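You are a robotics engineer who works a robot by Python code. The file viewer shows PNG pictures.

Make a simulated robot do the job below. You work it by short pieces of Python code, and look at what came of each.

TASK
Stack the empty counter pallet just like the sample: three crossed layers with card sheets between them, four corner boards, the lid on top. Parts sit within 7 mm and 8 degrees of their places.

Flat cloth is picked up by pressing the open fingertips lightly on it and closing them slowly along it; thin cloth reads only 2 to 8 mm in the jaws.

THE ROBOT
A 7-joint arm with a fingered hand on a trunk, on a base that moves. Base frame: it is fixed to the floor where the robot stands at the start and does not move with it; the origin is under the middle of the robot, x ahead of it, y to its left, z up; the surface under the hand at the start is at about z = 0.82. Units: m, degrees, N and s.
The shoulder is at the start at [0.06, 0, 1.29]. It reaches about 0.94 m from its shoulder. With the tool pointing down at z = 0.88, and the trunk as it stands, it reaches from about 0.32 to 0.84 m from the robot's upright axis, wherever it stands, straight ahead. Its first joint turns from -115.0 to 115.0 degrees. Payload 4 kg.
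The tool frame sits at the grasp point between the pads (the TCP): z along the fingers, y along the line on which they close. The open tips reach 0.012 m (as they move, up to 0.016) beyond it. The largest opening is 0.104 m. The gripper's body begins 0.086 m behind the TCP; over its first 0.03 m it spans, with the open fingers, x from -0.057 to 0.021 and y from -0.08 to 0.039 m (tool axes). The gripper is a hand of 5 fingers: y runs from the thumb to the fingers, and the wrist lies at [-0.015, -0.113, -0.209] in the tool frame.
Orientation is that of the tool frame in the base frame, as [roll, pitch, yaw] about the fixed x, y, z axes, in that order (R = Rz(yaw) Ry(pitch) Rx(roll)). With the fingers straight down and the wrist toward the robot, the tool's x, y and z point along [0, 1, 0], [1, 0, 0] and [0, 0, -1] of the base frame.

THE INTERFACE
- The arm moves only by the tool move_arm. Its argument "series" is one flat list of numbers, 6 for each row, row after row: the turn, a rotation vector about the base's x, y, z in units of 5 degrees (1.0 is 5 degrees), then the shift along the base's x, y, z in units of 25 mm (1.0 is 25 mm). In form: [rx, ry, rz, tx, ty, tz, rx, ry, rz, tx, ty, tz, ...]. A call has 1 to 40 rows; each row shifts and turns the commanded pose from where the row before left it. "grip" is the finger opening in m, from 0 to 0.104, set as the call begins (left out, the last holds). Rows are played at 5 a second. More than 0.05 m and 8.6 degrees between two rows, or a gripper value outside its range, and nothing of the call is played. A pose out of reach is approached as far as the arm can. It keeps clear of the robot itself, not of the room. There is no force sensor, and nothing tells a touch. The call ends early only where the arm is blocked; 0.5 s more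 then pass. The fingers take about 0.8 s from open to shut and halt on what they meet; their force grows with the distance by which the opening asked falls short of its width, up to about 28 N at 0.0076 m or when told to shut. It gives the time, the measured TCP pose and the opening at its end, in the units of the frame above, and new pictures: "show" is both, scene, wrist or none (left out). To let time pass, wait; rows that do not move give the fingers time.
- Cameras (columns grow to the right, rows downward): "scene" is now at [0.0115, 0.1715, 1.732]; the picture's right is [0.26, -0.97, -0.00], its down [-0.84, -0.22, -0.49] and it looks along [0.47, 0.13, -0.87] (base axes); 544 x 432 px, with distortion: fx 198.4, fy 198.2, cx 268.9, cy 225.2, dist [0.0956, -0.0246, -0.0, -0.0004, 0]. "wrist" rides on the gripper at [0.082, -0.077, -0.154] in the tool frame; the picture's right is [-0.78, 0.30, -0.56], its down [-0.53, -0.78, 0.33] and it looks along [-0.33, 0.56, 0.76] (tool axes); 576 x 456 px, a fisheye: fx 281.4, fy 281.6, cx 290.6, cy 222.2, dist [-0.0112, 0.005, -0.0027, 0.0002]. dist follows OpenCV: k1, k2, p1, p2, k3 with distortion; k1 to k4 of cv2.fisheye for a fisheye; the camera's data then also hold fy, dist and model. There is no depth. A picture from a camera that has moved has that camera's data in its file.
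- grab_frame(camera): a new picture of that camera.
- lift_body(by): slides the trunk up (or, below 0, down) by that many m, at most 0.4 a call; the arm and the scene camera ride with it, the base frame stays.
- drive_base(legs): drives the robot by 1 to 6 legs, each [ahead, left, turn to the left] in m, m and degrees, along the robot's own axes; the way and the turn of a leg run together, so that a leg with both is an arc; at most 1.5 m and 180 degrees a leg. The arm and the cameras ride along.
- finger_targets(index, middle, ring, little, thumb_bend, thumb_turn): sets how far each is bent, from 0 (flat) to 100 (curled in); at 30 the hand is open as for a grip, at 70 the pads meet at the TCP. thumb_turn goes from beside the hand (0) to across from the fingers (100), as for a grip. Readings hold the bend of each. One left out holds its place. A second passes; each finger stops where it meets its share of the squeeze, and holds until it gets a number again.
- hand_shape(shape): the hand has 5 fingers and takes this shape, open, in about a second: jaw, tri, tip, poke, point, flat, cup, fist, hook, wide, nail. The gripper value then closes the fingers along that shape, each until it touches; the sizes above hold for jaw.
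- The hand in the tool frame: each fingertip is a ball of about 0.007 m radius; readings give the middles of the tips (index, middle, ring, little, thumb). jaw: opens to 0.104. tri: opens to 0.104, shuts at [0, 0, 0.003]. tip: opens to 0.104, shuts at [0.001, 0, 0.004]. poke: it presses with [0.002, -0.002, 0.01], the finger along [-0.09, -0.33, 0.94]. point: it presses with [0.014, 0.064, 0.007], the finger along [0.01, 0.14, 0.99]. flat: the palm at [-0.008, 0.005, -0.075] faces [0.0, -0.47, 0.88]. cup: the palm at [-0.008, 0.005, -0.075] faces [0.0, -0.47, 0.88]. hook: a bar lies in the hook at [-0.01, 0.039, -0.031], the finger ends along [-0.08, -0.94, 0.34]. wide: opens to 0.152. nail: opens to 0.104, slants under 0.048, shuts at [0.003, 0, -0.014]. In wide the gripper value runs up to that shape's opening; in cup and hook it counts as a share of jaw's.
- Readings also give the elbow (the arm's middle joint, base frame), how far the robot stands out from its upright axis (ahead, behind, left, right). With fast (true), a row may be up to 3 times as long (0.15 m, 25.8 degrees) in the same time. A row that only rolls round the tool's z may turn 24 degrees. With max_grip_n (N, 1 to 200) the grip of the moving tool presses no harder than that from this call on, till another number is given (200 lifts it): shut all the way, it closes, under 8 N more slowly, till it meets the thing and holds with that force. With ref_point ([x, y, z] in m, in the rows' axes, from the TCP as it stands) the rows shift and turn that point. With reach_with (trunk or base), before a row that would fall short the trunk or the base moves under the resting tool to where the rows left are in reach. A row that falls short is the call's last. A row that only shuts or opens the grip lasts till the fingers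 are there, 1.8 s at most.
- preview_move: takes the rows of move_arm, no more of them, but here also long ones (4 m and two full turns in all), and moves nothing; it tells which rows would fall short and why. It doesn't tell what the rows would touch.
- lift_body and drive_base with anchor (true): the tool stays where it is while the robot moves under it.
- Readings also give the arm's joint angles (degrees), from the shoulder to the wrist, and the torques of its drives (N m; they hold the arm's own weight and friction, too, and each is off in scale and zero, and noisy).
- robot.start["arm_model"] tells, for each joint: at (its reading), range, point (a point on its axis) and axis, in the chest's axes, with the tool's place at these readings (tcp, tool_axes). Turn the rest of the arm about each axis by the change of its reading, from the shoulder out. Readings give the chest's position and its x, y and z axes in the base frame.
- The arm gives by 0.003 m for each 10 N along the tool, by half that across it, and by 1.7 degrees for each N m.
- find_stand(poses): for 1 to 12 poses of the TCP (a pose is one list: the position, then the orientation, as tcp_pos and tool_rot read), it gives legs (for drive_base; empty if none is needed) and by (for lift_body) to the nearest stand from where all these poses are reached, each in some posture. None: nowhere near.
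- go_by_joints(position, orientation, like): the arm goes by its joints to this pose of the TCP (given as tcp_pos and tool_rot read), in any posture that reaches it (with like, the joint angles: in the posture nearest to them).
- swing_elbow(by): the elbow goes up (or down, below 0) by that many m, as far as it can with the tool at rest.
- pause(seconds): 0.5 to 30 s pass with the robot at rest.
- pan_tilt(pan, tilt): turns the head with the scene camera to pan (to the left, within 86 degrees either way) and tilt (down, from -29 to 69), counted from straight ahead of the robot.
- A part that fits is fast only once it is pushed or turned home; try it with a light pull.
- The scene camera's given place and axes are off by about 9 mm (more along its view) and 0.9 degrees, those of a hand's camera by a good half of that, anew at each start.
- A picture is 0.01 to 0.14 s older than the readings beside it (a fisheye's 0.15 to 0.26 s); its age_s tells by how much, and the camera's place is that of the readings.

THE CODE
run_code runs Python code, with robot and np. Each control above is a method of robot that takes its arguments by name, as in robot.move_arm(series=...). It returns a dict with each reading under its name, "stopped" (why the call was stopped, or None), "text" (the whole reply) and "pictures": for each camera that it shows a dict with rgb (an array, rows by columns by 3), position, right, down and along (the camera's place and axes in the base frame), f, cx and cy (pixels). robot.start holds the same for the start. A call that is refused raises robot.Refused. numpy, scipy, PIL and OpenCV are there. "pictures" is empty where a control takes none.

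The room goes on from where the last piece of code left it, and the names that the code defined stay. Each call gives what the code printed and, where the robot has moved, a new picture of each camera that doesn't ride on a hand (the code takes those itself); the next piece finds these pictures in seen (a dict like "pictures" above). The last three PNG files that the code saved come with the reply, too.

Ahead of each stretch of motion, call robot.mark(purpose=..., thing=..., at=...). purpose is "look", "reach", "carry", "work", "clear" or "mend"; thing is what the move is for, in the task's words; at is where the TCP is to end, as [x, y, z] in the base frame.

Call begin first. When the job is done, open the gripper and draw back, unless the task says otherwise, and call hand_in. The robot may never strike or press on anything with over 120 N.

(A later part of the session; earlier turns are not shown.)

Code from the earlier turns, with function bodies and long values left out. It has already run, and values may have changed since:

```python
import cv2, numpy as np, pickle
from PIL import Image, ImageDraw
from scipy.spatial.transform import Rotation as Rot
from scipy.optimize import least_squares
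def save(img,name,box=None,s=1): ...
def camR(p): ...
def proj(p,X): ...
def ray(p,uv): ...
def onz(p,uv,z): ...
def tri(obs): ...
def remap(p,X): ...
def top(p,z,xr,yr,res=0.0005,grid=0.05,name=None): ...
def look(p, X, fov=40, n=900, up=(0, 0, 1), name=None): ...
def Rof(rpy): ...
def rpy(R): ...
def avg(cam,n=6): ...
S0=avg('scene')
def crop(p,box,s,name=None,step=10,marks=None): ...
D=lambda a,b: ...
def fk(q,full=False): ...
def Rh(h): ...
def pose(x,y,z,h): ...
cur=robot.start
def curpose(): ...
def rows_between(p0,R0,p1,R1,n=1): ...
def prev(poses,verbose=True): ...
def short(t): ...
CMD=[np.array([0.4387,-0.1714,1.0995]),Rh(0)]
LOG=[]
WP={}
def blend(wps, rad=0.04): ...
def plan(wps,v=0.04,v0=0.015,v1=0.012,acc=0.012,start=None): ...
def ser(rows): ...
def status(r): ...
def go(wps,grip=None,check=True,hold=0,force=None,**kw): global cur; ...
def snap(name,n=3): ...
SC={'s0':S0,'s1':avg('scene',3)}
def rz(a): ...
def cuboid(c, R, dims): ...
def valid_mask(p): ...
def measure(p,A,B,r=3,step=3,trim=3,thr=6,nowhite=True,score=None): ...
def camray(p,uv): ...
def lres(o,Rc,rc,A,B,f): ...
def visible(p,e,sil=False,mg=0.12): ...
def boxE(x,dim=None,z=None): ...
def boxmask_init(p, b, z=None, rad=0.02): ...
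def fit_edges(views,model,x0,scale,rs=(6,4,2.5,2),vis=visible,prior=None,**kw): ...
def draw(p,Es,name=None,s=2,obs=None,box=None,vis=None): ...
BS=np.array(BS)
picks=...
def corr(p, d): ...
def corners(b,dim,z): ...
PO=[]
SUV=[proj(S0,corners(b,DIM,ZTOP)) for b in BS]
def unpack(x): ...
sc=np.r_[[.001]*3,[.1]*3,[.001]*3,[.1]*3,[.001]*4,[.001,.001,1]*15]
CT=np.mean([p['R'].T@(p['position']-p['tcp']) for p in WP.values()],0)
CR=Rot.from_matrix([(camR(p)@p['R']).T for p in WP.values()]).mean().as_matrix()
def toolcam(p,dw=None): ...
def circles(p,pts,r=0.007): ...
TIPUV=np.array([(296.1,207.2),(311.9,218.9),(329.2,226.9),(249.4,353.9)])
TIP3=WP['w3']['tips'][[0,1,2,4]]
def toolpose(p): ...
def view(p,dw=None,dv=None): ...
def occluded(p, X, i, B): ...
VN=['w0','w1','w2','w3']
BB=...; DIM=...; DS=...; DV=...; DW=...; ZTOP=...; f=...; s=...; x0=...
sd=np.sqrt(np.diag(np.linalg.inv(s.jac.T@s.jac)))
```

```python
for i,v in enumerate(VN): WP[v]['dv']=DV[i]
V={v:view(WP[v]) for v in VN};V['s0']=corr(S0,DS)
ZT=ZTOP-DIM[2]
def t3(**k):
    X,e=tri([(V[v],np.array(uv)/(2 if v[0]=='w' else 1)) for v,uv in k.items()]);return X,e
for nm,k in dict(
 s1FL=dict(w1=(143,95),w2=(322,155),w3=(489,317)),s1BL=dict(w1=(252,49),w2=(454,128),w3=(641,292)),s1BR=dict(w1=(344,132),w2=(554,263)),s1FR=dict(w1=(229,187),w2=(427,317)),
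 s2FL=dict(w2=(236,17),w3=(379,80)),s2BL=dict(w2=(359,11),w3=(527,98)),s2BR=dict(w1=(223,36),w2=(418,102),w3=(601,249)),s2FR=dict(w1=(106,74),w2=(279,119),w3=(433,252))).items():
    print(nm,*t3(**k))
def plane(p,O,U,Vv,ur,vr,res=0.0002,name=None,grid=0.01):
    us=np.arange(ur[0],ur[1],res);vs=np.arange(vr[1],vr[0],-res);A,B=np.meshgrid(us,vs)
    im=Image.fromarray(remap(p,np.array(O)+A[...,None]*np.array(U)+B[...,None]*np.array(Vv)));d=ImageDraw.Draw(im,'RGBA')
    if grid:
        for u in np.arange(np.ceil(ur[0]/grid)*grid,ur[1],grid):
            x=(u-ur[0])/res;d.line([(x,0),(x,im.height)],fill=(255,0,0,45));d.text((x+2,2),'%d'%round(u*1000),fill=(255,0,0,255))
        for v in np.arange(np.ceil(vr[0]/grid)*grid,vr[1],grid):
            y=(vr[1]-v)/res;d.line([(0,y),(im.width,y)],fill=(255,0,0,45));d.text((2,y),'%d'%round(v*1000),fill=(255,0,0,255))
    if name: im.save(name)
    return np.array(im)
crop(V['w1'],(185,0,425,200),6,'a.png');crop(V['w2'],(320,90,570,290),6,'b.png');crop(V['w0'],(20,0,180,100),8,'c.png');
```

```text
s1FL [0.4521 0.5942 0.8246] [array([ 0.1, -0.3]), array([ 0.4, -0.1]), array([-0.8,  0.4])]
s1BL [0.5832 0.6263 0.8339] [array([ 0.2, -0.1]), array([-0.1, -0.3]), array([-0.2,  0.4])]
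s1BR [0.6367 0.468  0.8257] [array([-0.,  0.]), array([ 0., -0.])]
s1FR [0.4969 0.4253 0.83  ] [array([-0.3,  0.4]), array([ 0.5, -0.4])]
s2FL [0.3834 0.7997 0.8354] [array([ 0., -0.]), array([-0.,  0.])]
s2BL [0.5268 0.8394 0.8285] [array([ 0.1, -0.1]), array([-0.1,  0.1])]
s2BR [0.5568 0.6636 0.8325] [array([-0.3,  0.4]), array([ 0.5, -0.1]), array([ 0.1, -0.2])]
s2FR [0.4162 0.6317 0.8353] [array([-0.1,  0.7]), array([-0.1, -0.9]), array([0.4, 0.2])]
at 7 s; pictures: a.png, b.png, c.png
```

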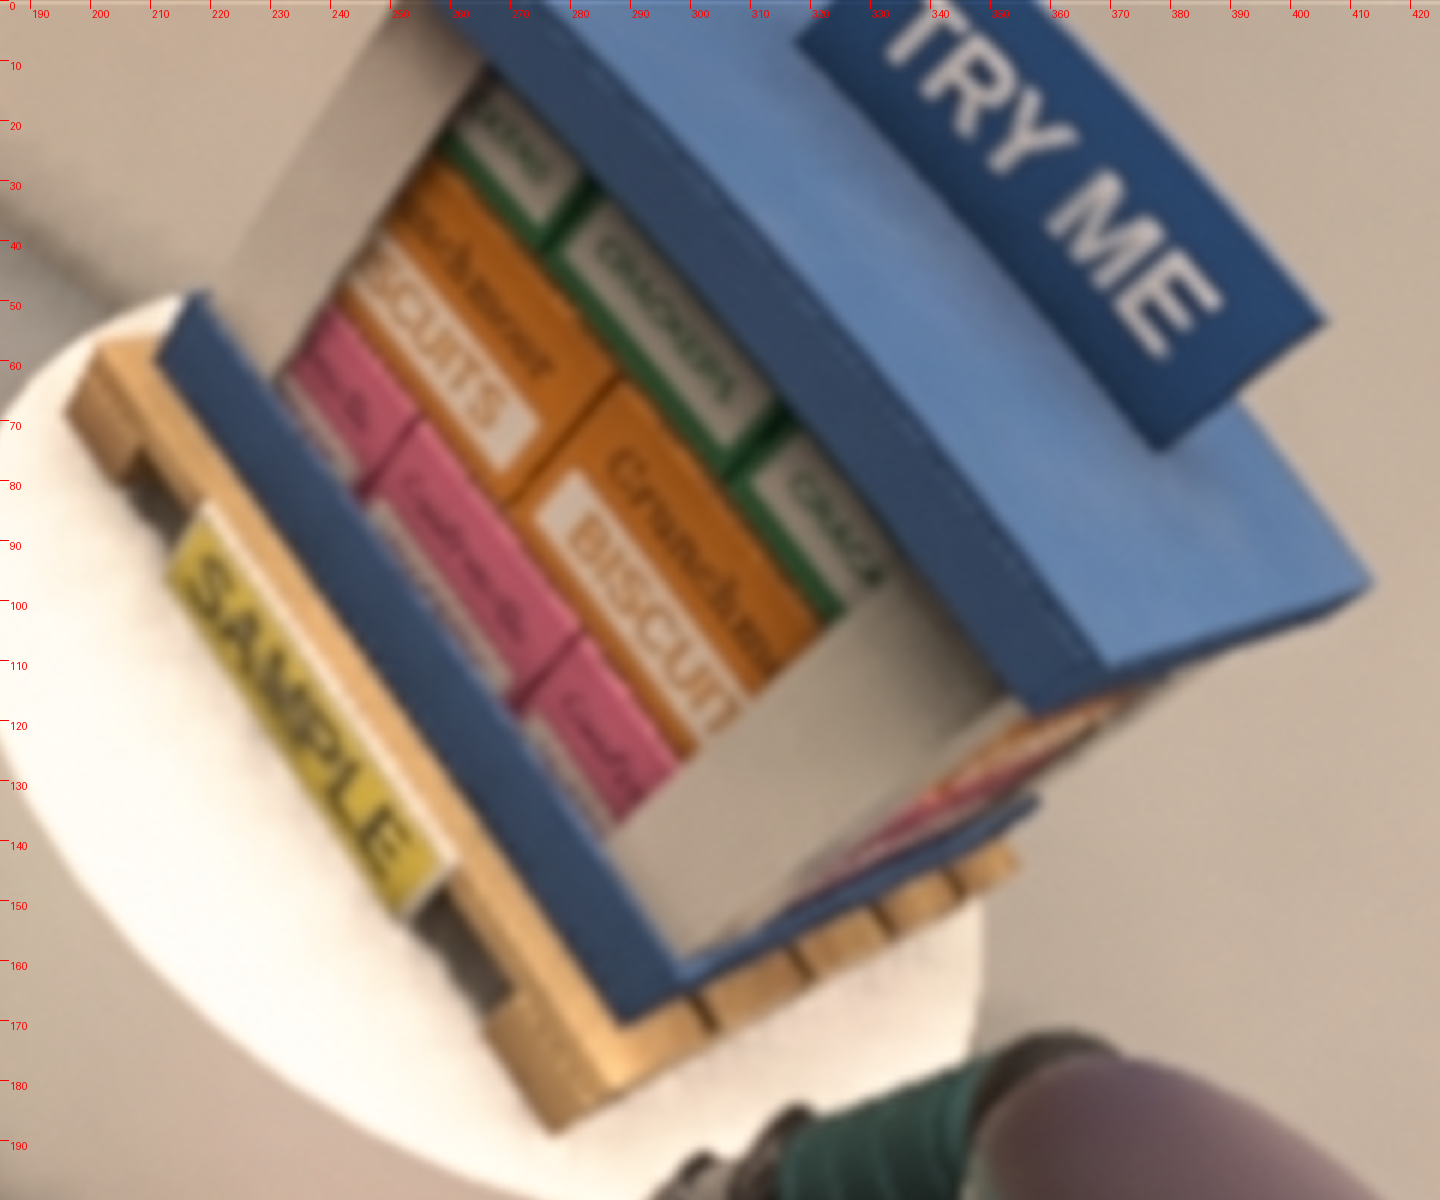

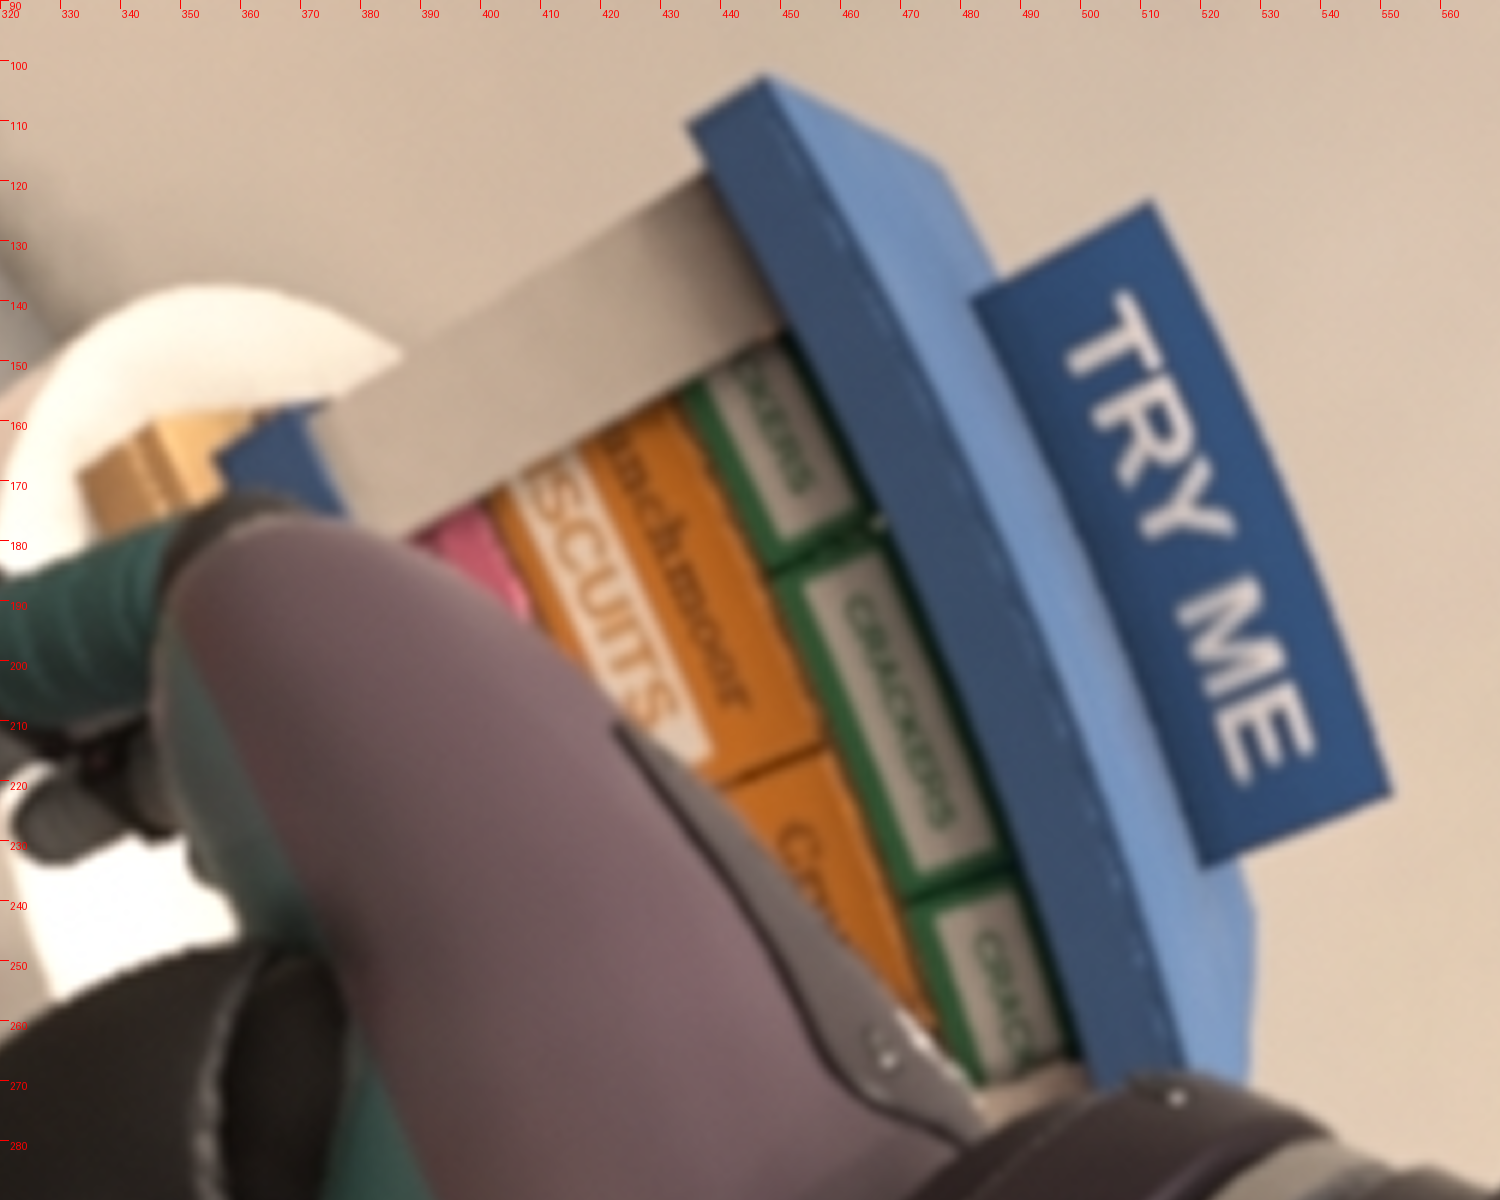

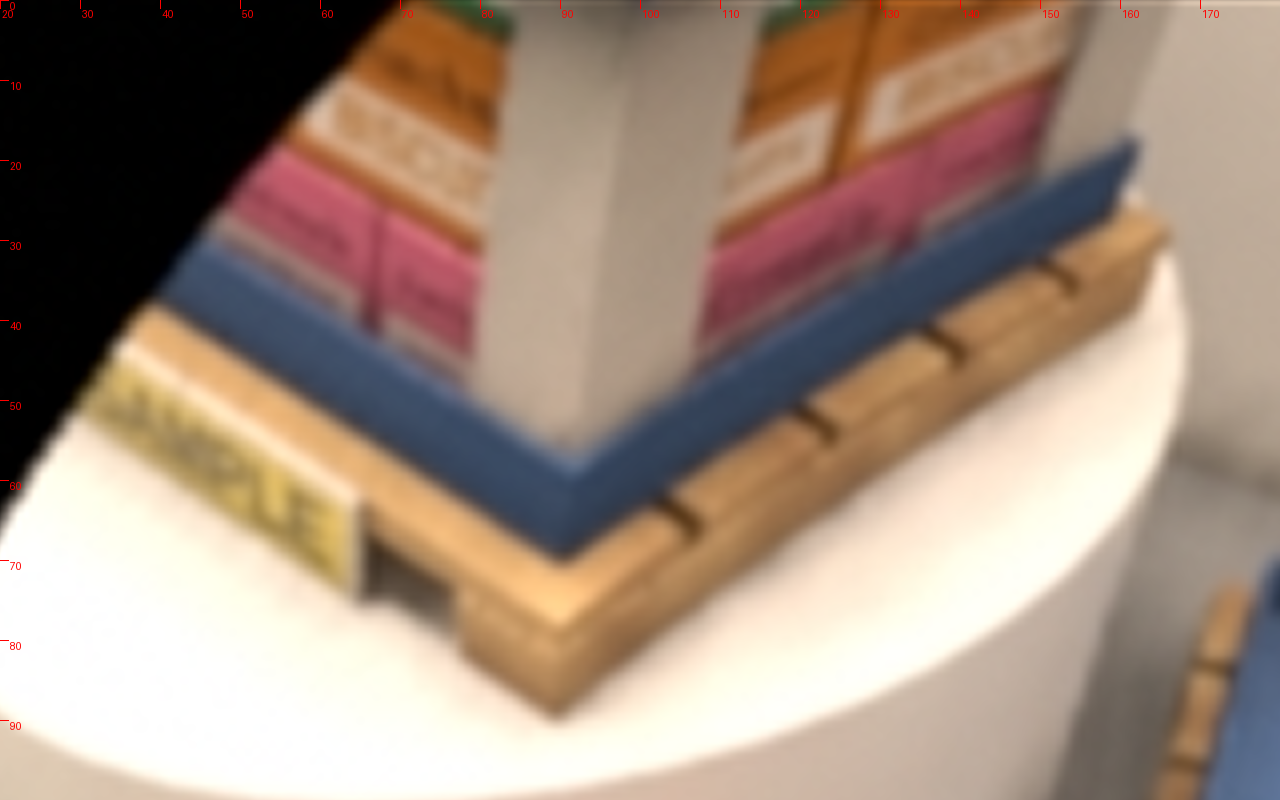

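```python
def sheetE(x): return cuboid(np.array([x[0],x[1],x[2]]),rz(x[3]),(x[4],x[5],0.0015))[:4]
def vis_top(p,e): return (p['position']-e[0])@e[2]>0
def sc_bright(I,dI): return np.abs(dI[...,0]-dI[...,2])   # red minus blue: card against grey
SH=[]
for x0 in ([0.542,0.528,0.83,16,0.142,0.168],[0.471,0.733,0.832,12,0.142,0.17]):
    x,obs,e=fit_edges([V['w1'],V['w2'],V['w3']],sheetE,x0,[.001,.001,.001,1,.001,.001],rs=(5,3,2),vis=vis_top,score=sc_bright,thr=8);print('sheet',x,e);SH.append(x)
draw(V['w3'],sheetE(SH[0])+sheetE(SH[1]),'a.png',5,None,(170,30,400,300))
def trayE(x):
    # x: cx,cy,ztop,yaw,Lv,Lu,H
    return cuboid(np.array(x[:3]),rz(x[3]),x[4:7])
for nm,k in dict(rimFR=dict(w0=(182,119),w1=(596,326)),botFR=dict(w0=(180.5,140),w1=(578,342)),rimFL=dict(w1=(433,97),w2=(735,316)),botFL=dict(w1=(421,119),w2=(710,332)),rimBR=dict(w0=(325,35),w1=(717,266)),
   signTR=dict(w1=(813,107),w2=(1105,445)),signBR=dict(w1=(756,151),w2=(1040,470)),signBL=dict(w1=(635,13),w2=(963,279)),palFR=dict(w0=(179,180),w1=(555,379)),palFL=dict(w1=(391,137),w2=(665,337))).items():
    print(nm,*t3(**k))
```

```text
sheet [ 0.5405  0.5256  0.8319 15.9731  0.1444  0.1743] 0.16996074298097208
sheet [ 0.4718  0.7352  0.8309 11.5459  0.1451  0.1755] 0.08081512136238819
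rimFR [0.5859 0.1334 0.9964] [array([-0.,  0.]), array([ 0., -0.])]
botFR [0.5857 0.1329 0.9777] [array([-0. ,  0.1]), array([ 0.1, -0.1])]
rimFL [0.5841 0.3237 0.996 ] [array([-0.3,  0.4]), array([ 0.4, -0.4])]
botFL [0.5841 0.3237 0.9756] [array([-0.2,  0.3]), array([ 0.3, -0.3])]
rimBR [0.7476 0.1369 0.9961] [array([ 0. , -0.1]), array([-0.1,  0.1])]
signTR [0.6687 0.169  1.1515] [array([-0. ,  0.1]), array([ 0.1, -0.1])]
signBR [0.668  0.1694 1.1064] [array([-0.1,  0.2]), array([ 0.1, -0.1])]
signBL [0.6642 0.2899 1.1073] [array([-0.1,  0.2]), array([ 0.1, -0.2])]
palFR [0.5769 0.1229 0.9518] [array([ 0.1, -0.2]), array([-0.1,  0.1])]
palFL [0.5753 0.334  0.9503] [array([-0.1,  0.1]), array([ 0.1, -0.1])]
at 7 s; pictures: a.png
```

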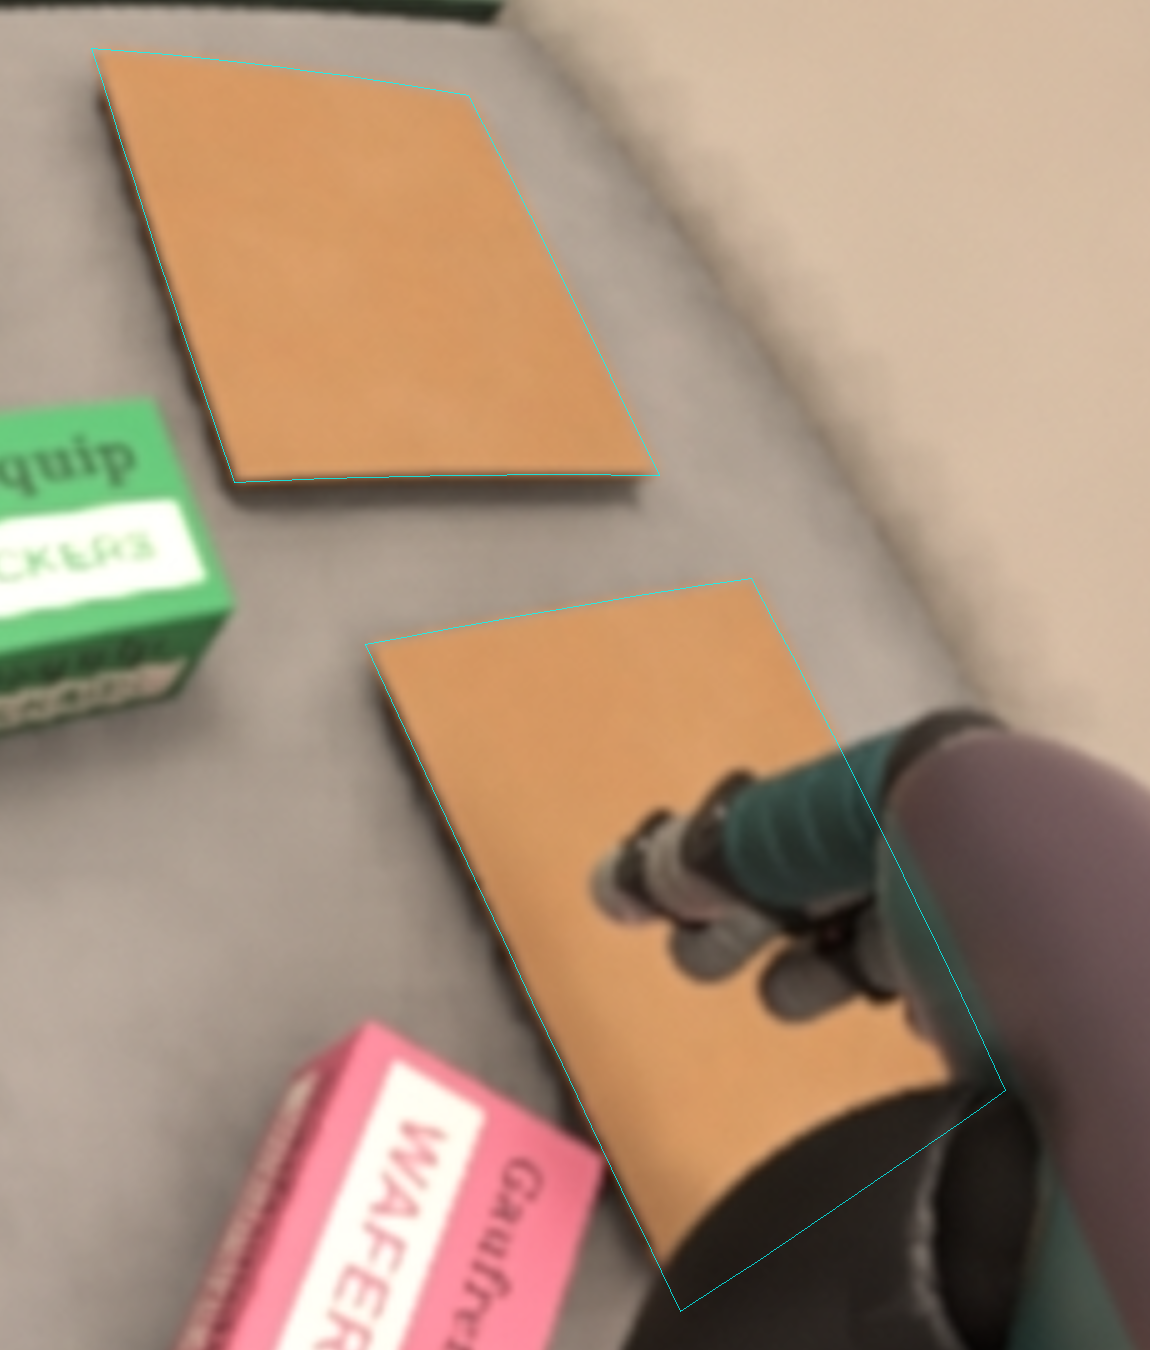

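```python
x,obs,e=fit_edges([V['w0'],V['w1'],V['w2']],trayE,[0.666,0.2295,0.996,0.8,0.162,0.190,0.019],[.001,.001,.001,1,.001,.001,.001],rs=(2,1.5),vis=lambda p,e:visible(p,e) and (e[4]!='t' or (p['position']-e[0])@e[3]>0),nowhite=False);print(x,e);SAM=x
Rs=rz(SAM[3]);C=np.array([SAM[0],SAM[1],0.])
a1=plane(V['w1'],C-Rs[:,0]*0.0725,-Rs[:,1],[0,0,1],(-0.11,0.11),(0.96,1.12),res=0.00016,name='a.png')
a2=plane(V['w2'],C-Rs[:,0]*0.0725,-Rs[:,1],[0,0,1],(-0.11,0.11),(0.96,1.12),res=0.00016,name='b.png')
a3=plane(V['w0'],C-Rs[:,1]*0.087,Rs[:,0],[0,0,1],(-0.10,0.10),(0.96,1.08),res=0.00016,name='c.png')
```

```text
[0.6636 0.2289 0.9975 0.682  0.1586 0.1911 0.0212] 0.120227098678464
at 7 s; pictures: a.png, b.png, c.png
```

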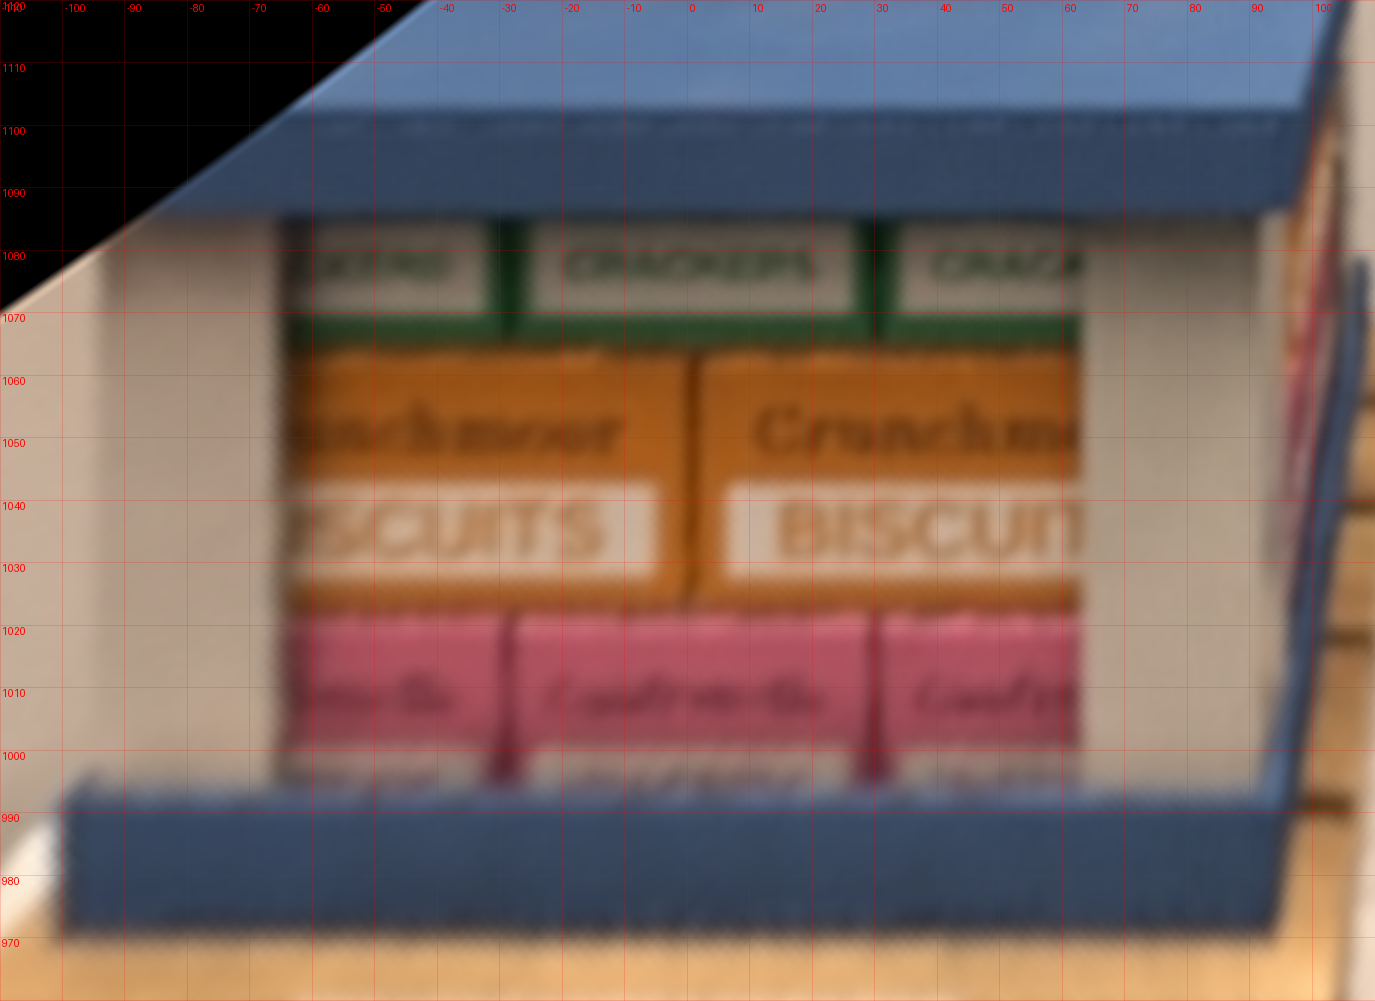

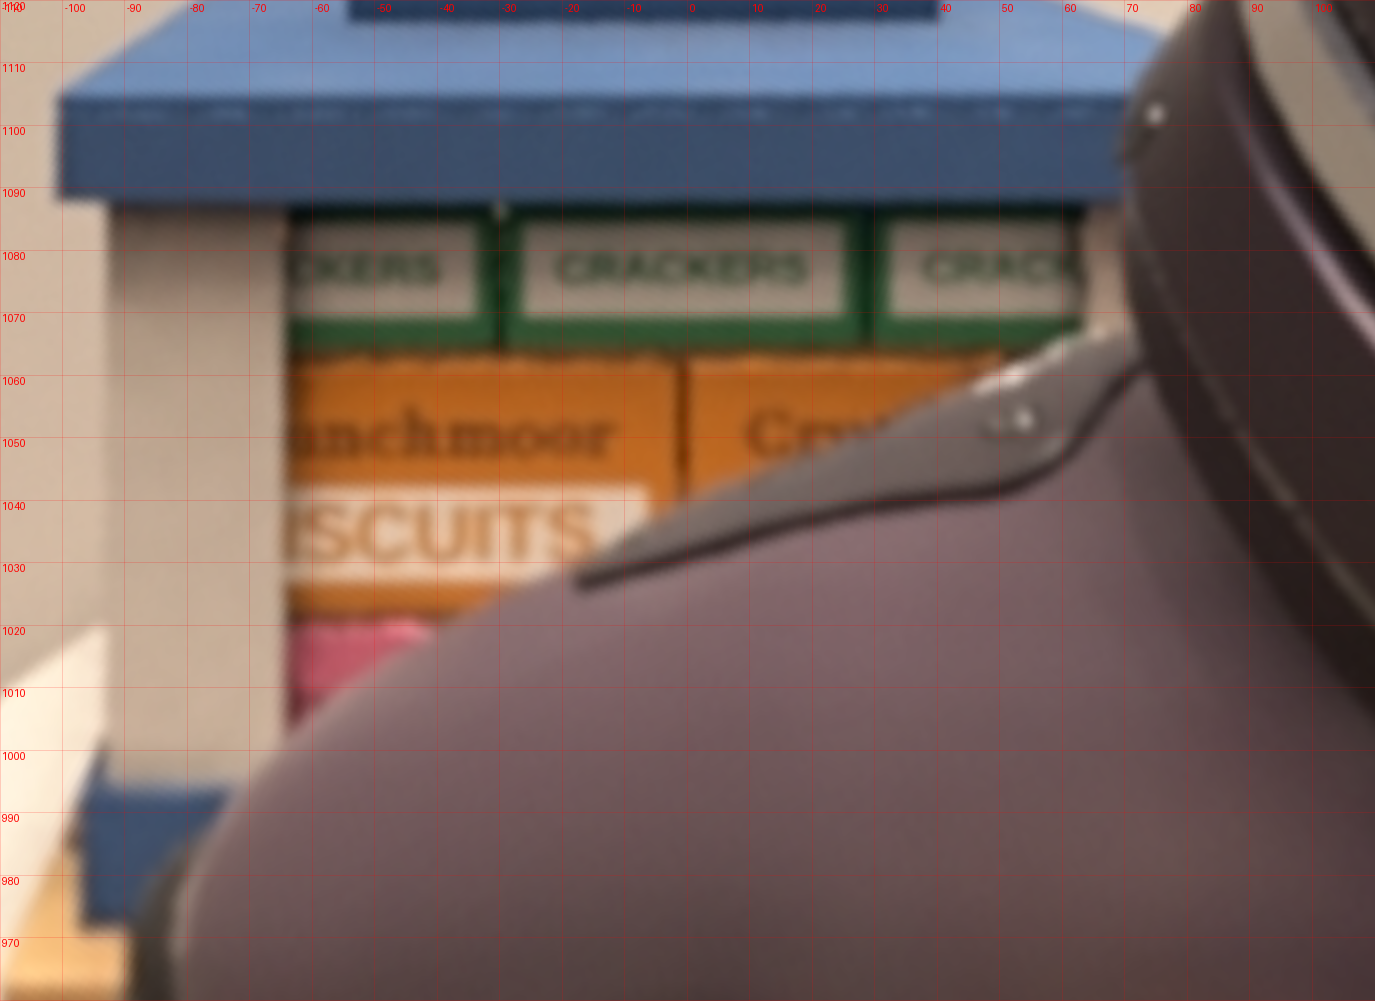

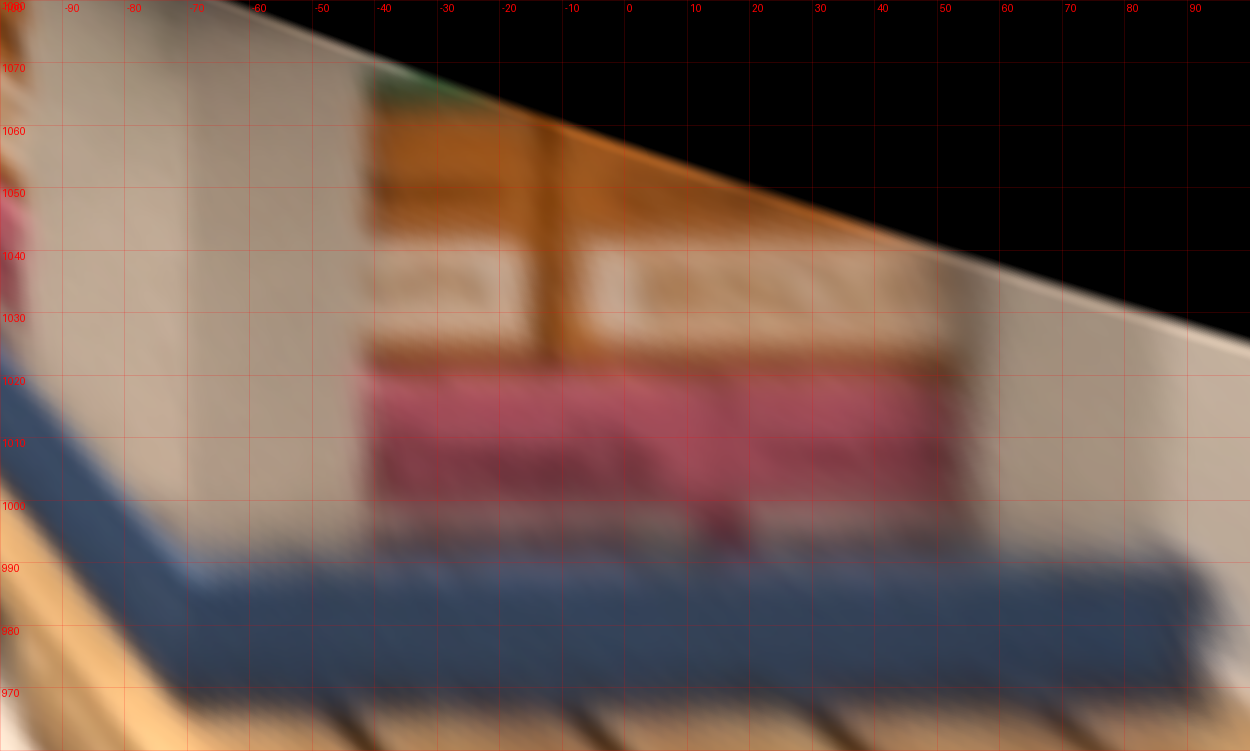

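```python
def side(p,b,k,res=0.00015):
    R=rz(b[2]);n_=[R[:,1],-R[:,0],-R[:,1],R[:,0]][k];half=[DIM[1],DIM[0]][k%2]/2
    U=np.cross([0,0,1],n_)
    return plane(p,np.array([b[0],b[1],0])+n_*half,U,[0,0,1],(-0.055,0.055),(0.805,0.87),res=res)
A=np.vstack([np.hstack([side(V['w3'],BB[7],2),side(V['w3'],BB[11],2)]),np.hstack([side(V['w2'],BB[11],2),side(V['w1'],BB[13],1)]),np.hstack([side(V['w2'],BB[13],1),side(V['w0'],BB[14],2)])])
Image.fromarray(A).save('a.png')
```

```text
at 7 s; pictures: a.png
```

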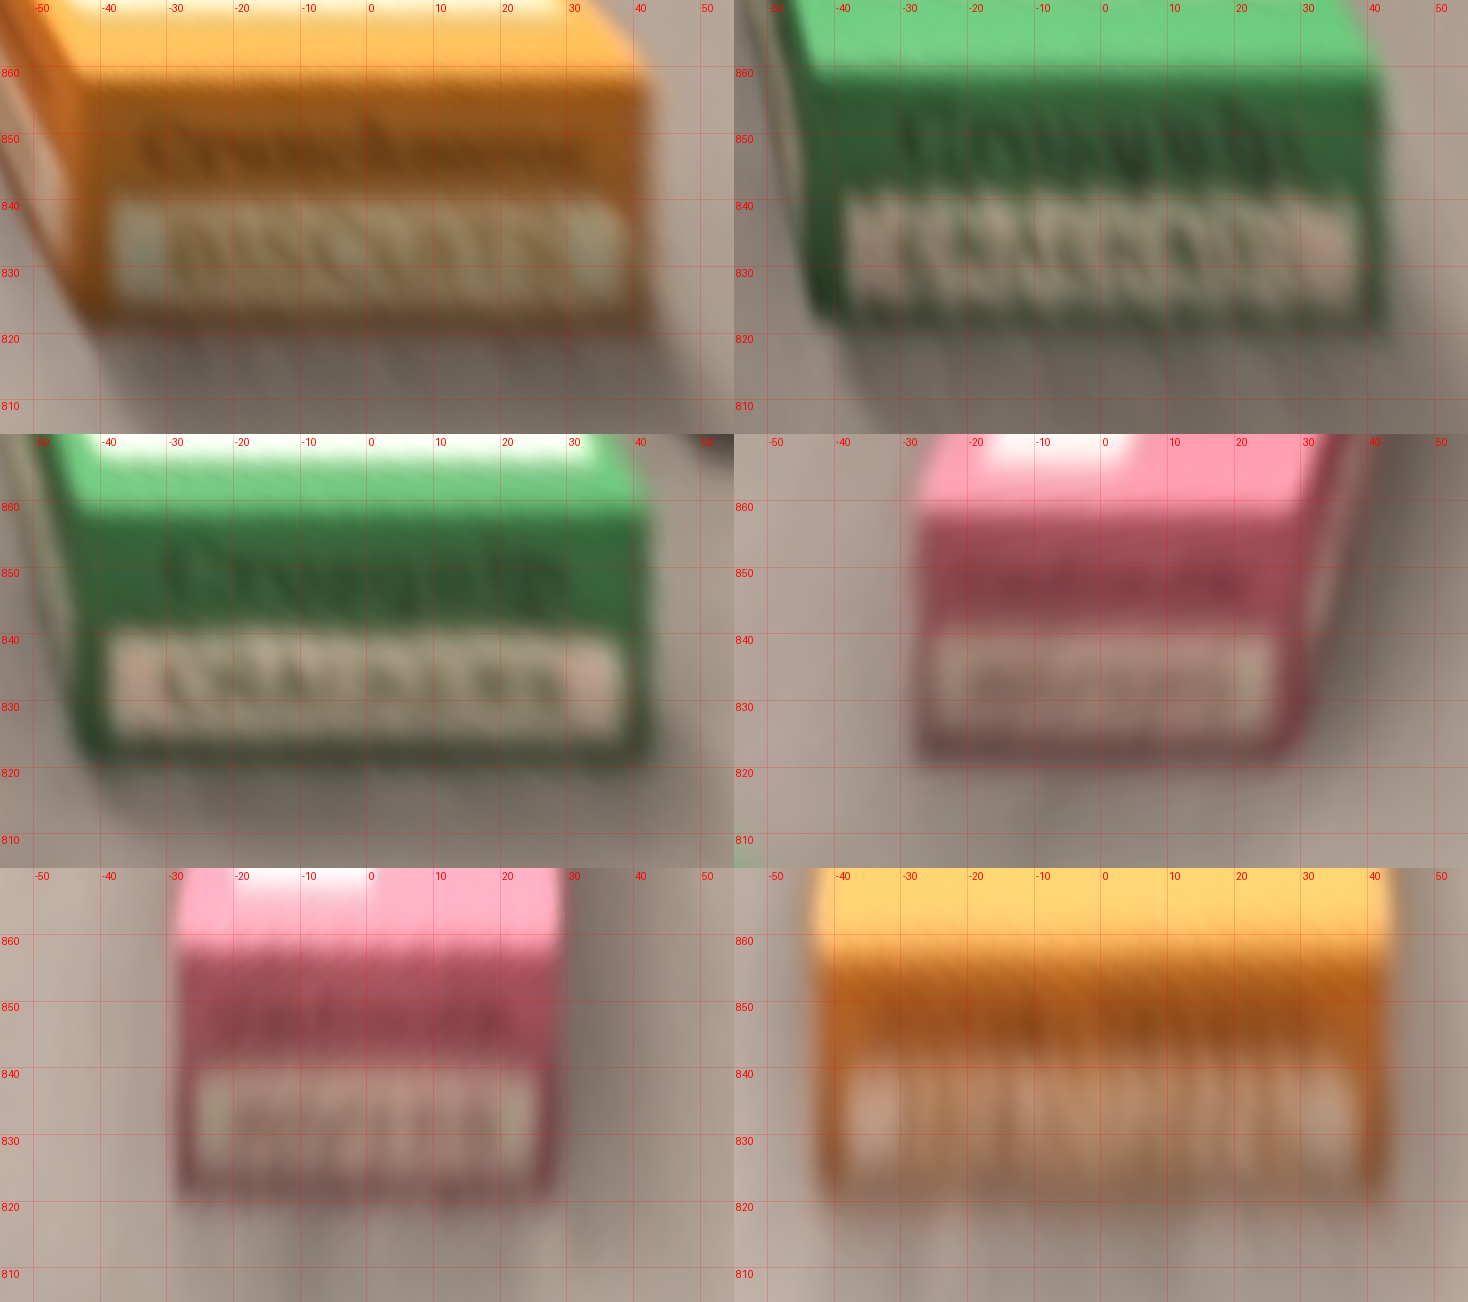

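```python
BH=0.0397;ZT=ZTOP-BH
def trayE2(x):
    # outer top rectangle, outer bottom, inner top, inner floor
    c=np.array(x[:3]);R=rz(x[3]);Lv,Lu,H,t,Hi=x[4:9]
    E=[e[:4]+('o'+e[4],) for e in cuboid(c,R,(Lv,Lu,H))]
    for e in cuboid(c,R,(Lv-2*t,Lu-2*t,Hi))[:8]: E.append((e[0],e[1],np.array([0,0,1.]),-e[3],'i'+e[4]))
    return E
def vis_tray(p,e):
    v=p['position']-(e[0]+e[1])/2;v/=np.linalg.norm(v);b=v@e[3]
    if e[4]=='ot': return b>0.2 or b<0.0
    if e[4]=='ob': return b>0.2
    if e[4] in('it','ib'): return b>0.2
    return False
TR,obs,e=fit_edges([V['w0'],V['w1']],trayE2,[0.765,-0.025,0.866,23,0.161,0.190,0.021,0.003,0.018],[.001,.001,.001,1]+[.001]*5,rs=(4,2,1.5,1),vis=vis_tray,nowhite=False,thr=3,prior=np.array([.05,.05,.001,10,.002,.002,.002,.002,.002])*3)
print(TR,e)
draw(V['w0'],trayE2(TR),'a.png',10,obs,(140,60,280,180),vis_tray);
```

```text
[ 0.7734 -0.0281  0.8661 26.2937  0.1583  0.19    0.0195 -0.      0.017 ] 0.09723121743017178
at 7 s; pictures: a.png
```

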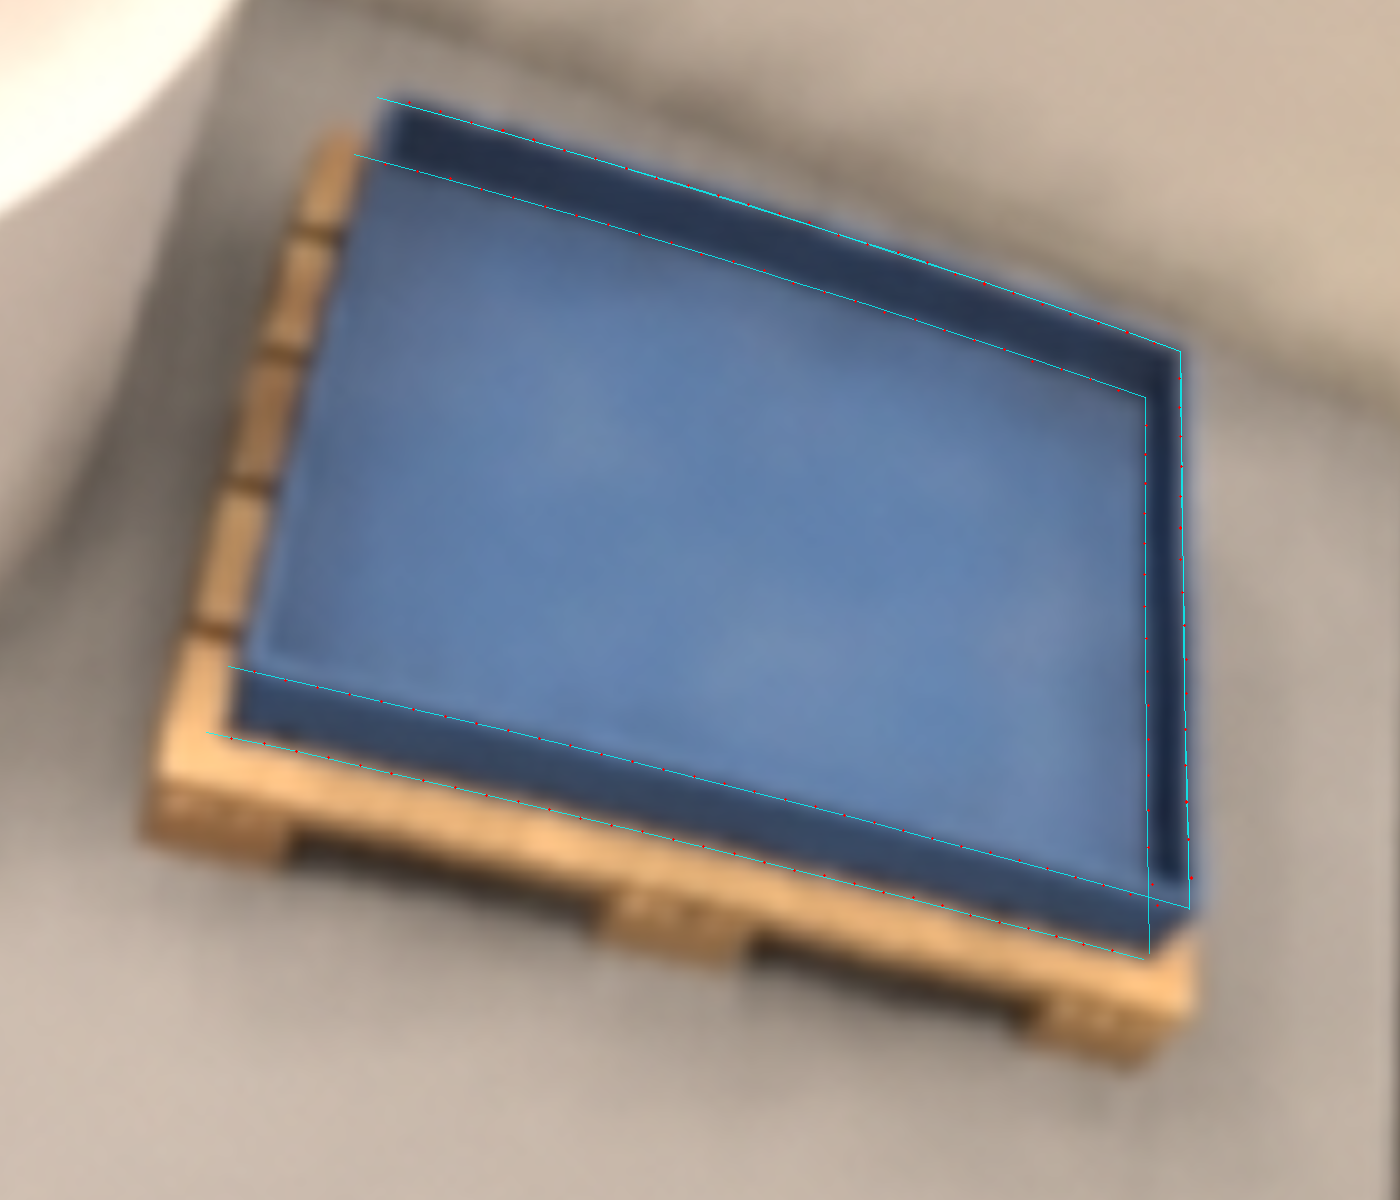

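```python
def now(name=None):
    # best estimate of the present tool pose (and a wrist picture)
    p=snap(name or 'w%d'%len(WP),2);q=view(p);return q
def relgo(q,pos,R,via=(),**kw):
    # go to a true pose, allowing for the present tracking error
    e=q['tt']-CMD[0];eR=q['tR']@CMD[1].T
    return go([(np.array(w[0])-e,eR.T@w[1])+tuple(w[2:]) for w in list(via)+[(pos,R)]],**kw)
def setgrip(g,n=1,force=None):
    global cur
    k={} if force is None else dict(max_grip_n=force)
    cur=robot.move_arm(series=[0.]*6*n,grip=g,**k);status(cur);print(cur['bend'],cur['fingertips']);return cur
def grasp_pose(b,h,xoff=-0.008,z=0.855):
    R=Rh(h);return np.array([b[0],b[1],z])-R@np.array([xoff,-0.0005,0]),R
q=V['w3'];b=BB[13]
pos,R=grasp_pose(b,b[2])
relgo(q,pos,R,via=[(pos+[0,0,0.035],R,0.02)],v=0.025,v1=0.008)
q=now();print('want',pos,'got',q['tt'],np.round((q['tt']-pos)*1000,1))
draw(q,boxE(b),'a.png',2,None,None,visible);
```

```text
t 8.3 tcp [0.4124 0.4458 0.8634] err mm [-0.2  3.6  6.8] rot err [-0.76  0.71 -0.01] w 0.1039 stopped None
want [0.4095 0.4419 0.855 ] got [0.4122 0.4451 0.8632] [2.6 3.1 8.2]
at 8 s; pictures: scene, a.png
```

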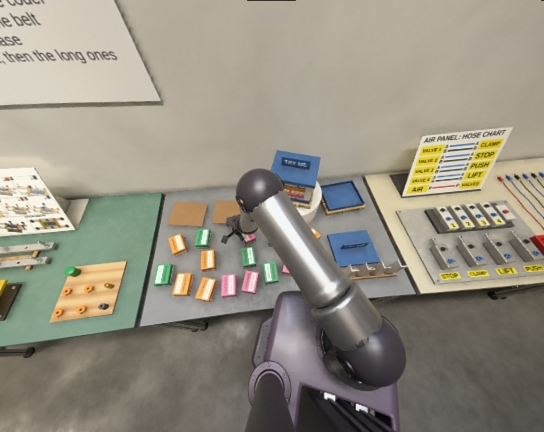

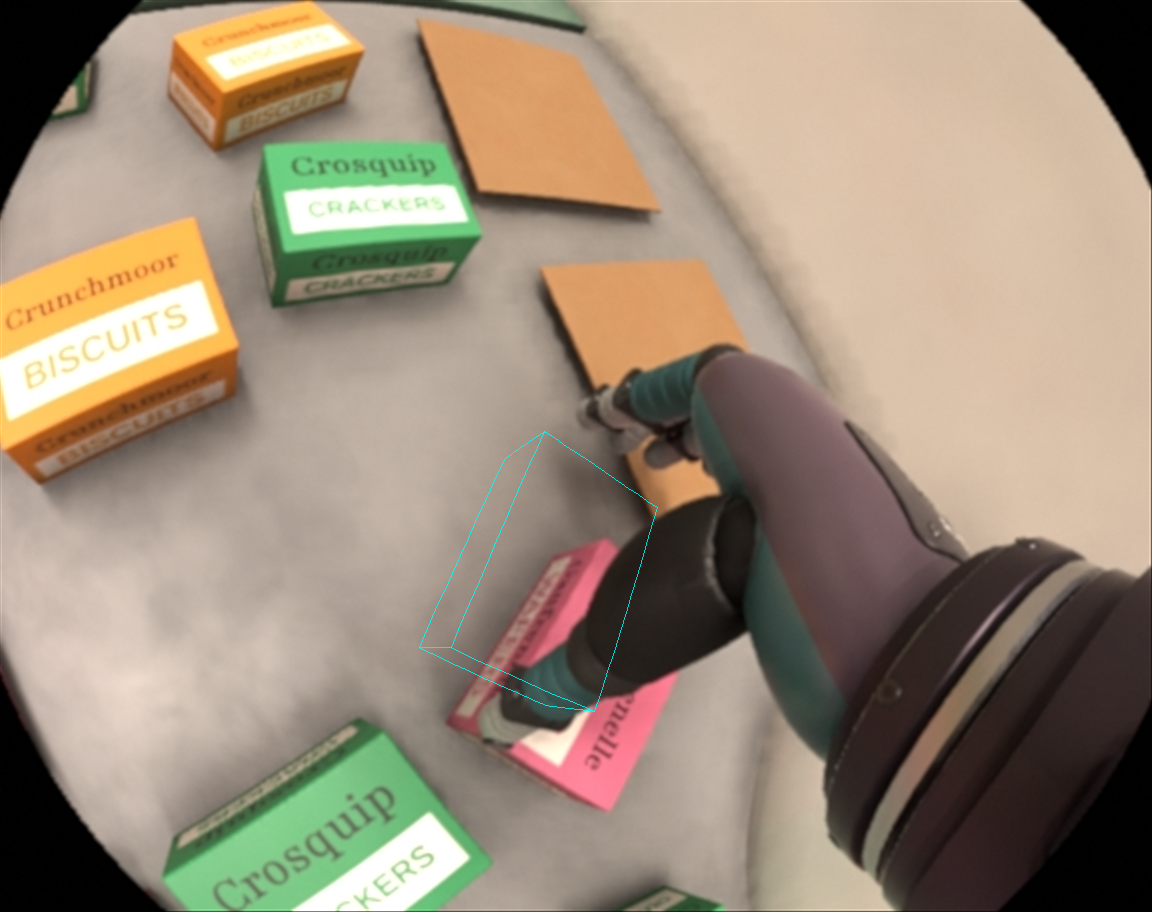

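```python
SC['s2']=avg('scene',2)
robot.mark(purpose='mend',thing='pink box',at=[0.41,0.42,0.91])
go([(CMD[0]+[0,0,0.03],CMD[1],0.01),(CMD[0]+[0.0,-0.03,0.06],CMD[1])],v=0.025)
q=now();draw(q,sum([boxE(b) for b in BB],[]),'a.png',2,None,None,visible);
top(q,ZTOP,(0.3,0.52),(0.28,0.52),res=0.0003,grid=0.02,name='b.png');
```

```text
t 9.8 tcp [0.4117 0.4128 0.9158] err mm [-0.9  0.6 -0.8] rot err [-0.02  0.2  -0.11] w 0.0986 stopped None
at 10 s; pictures: scene, a.png, b.png
```

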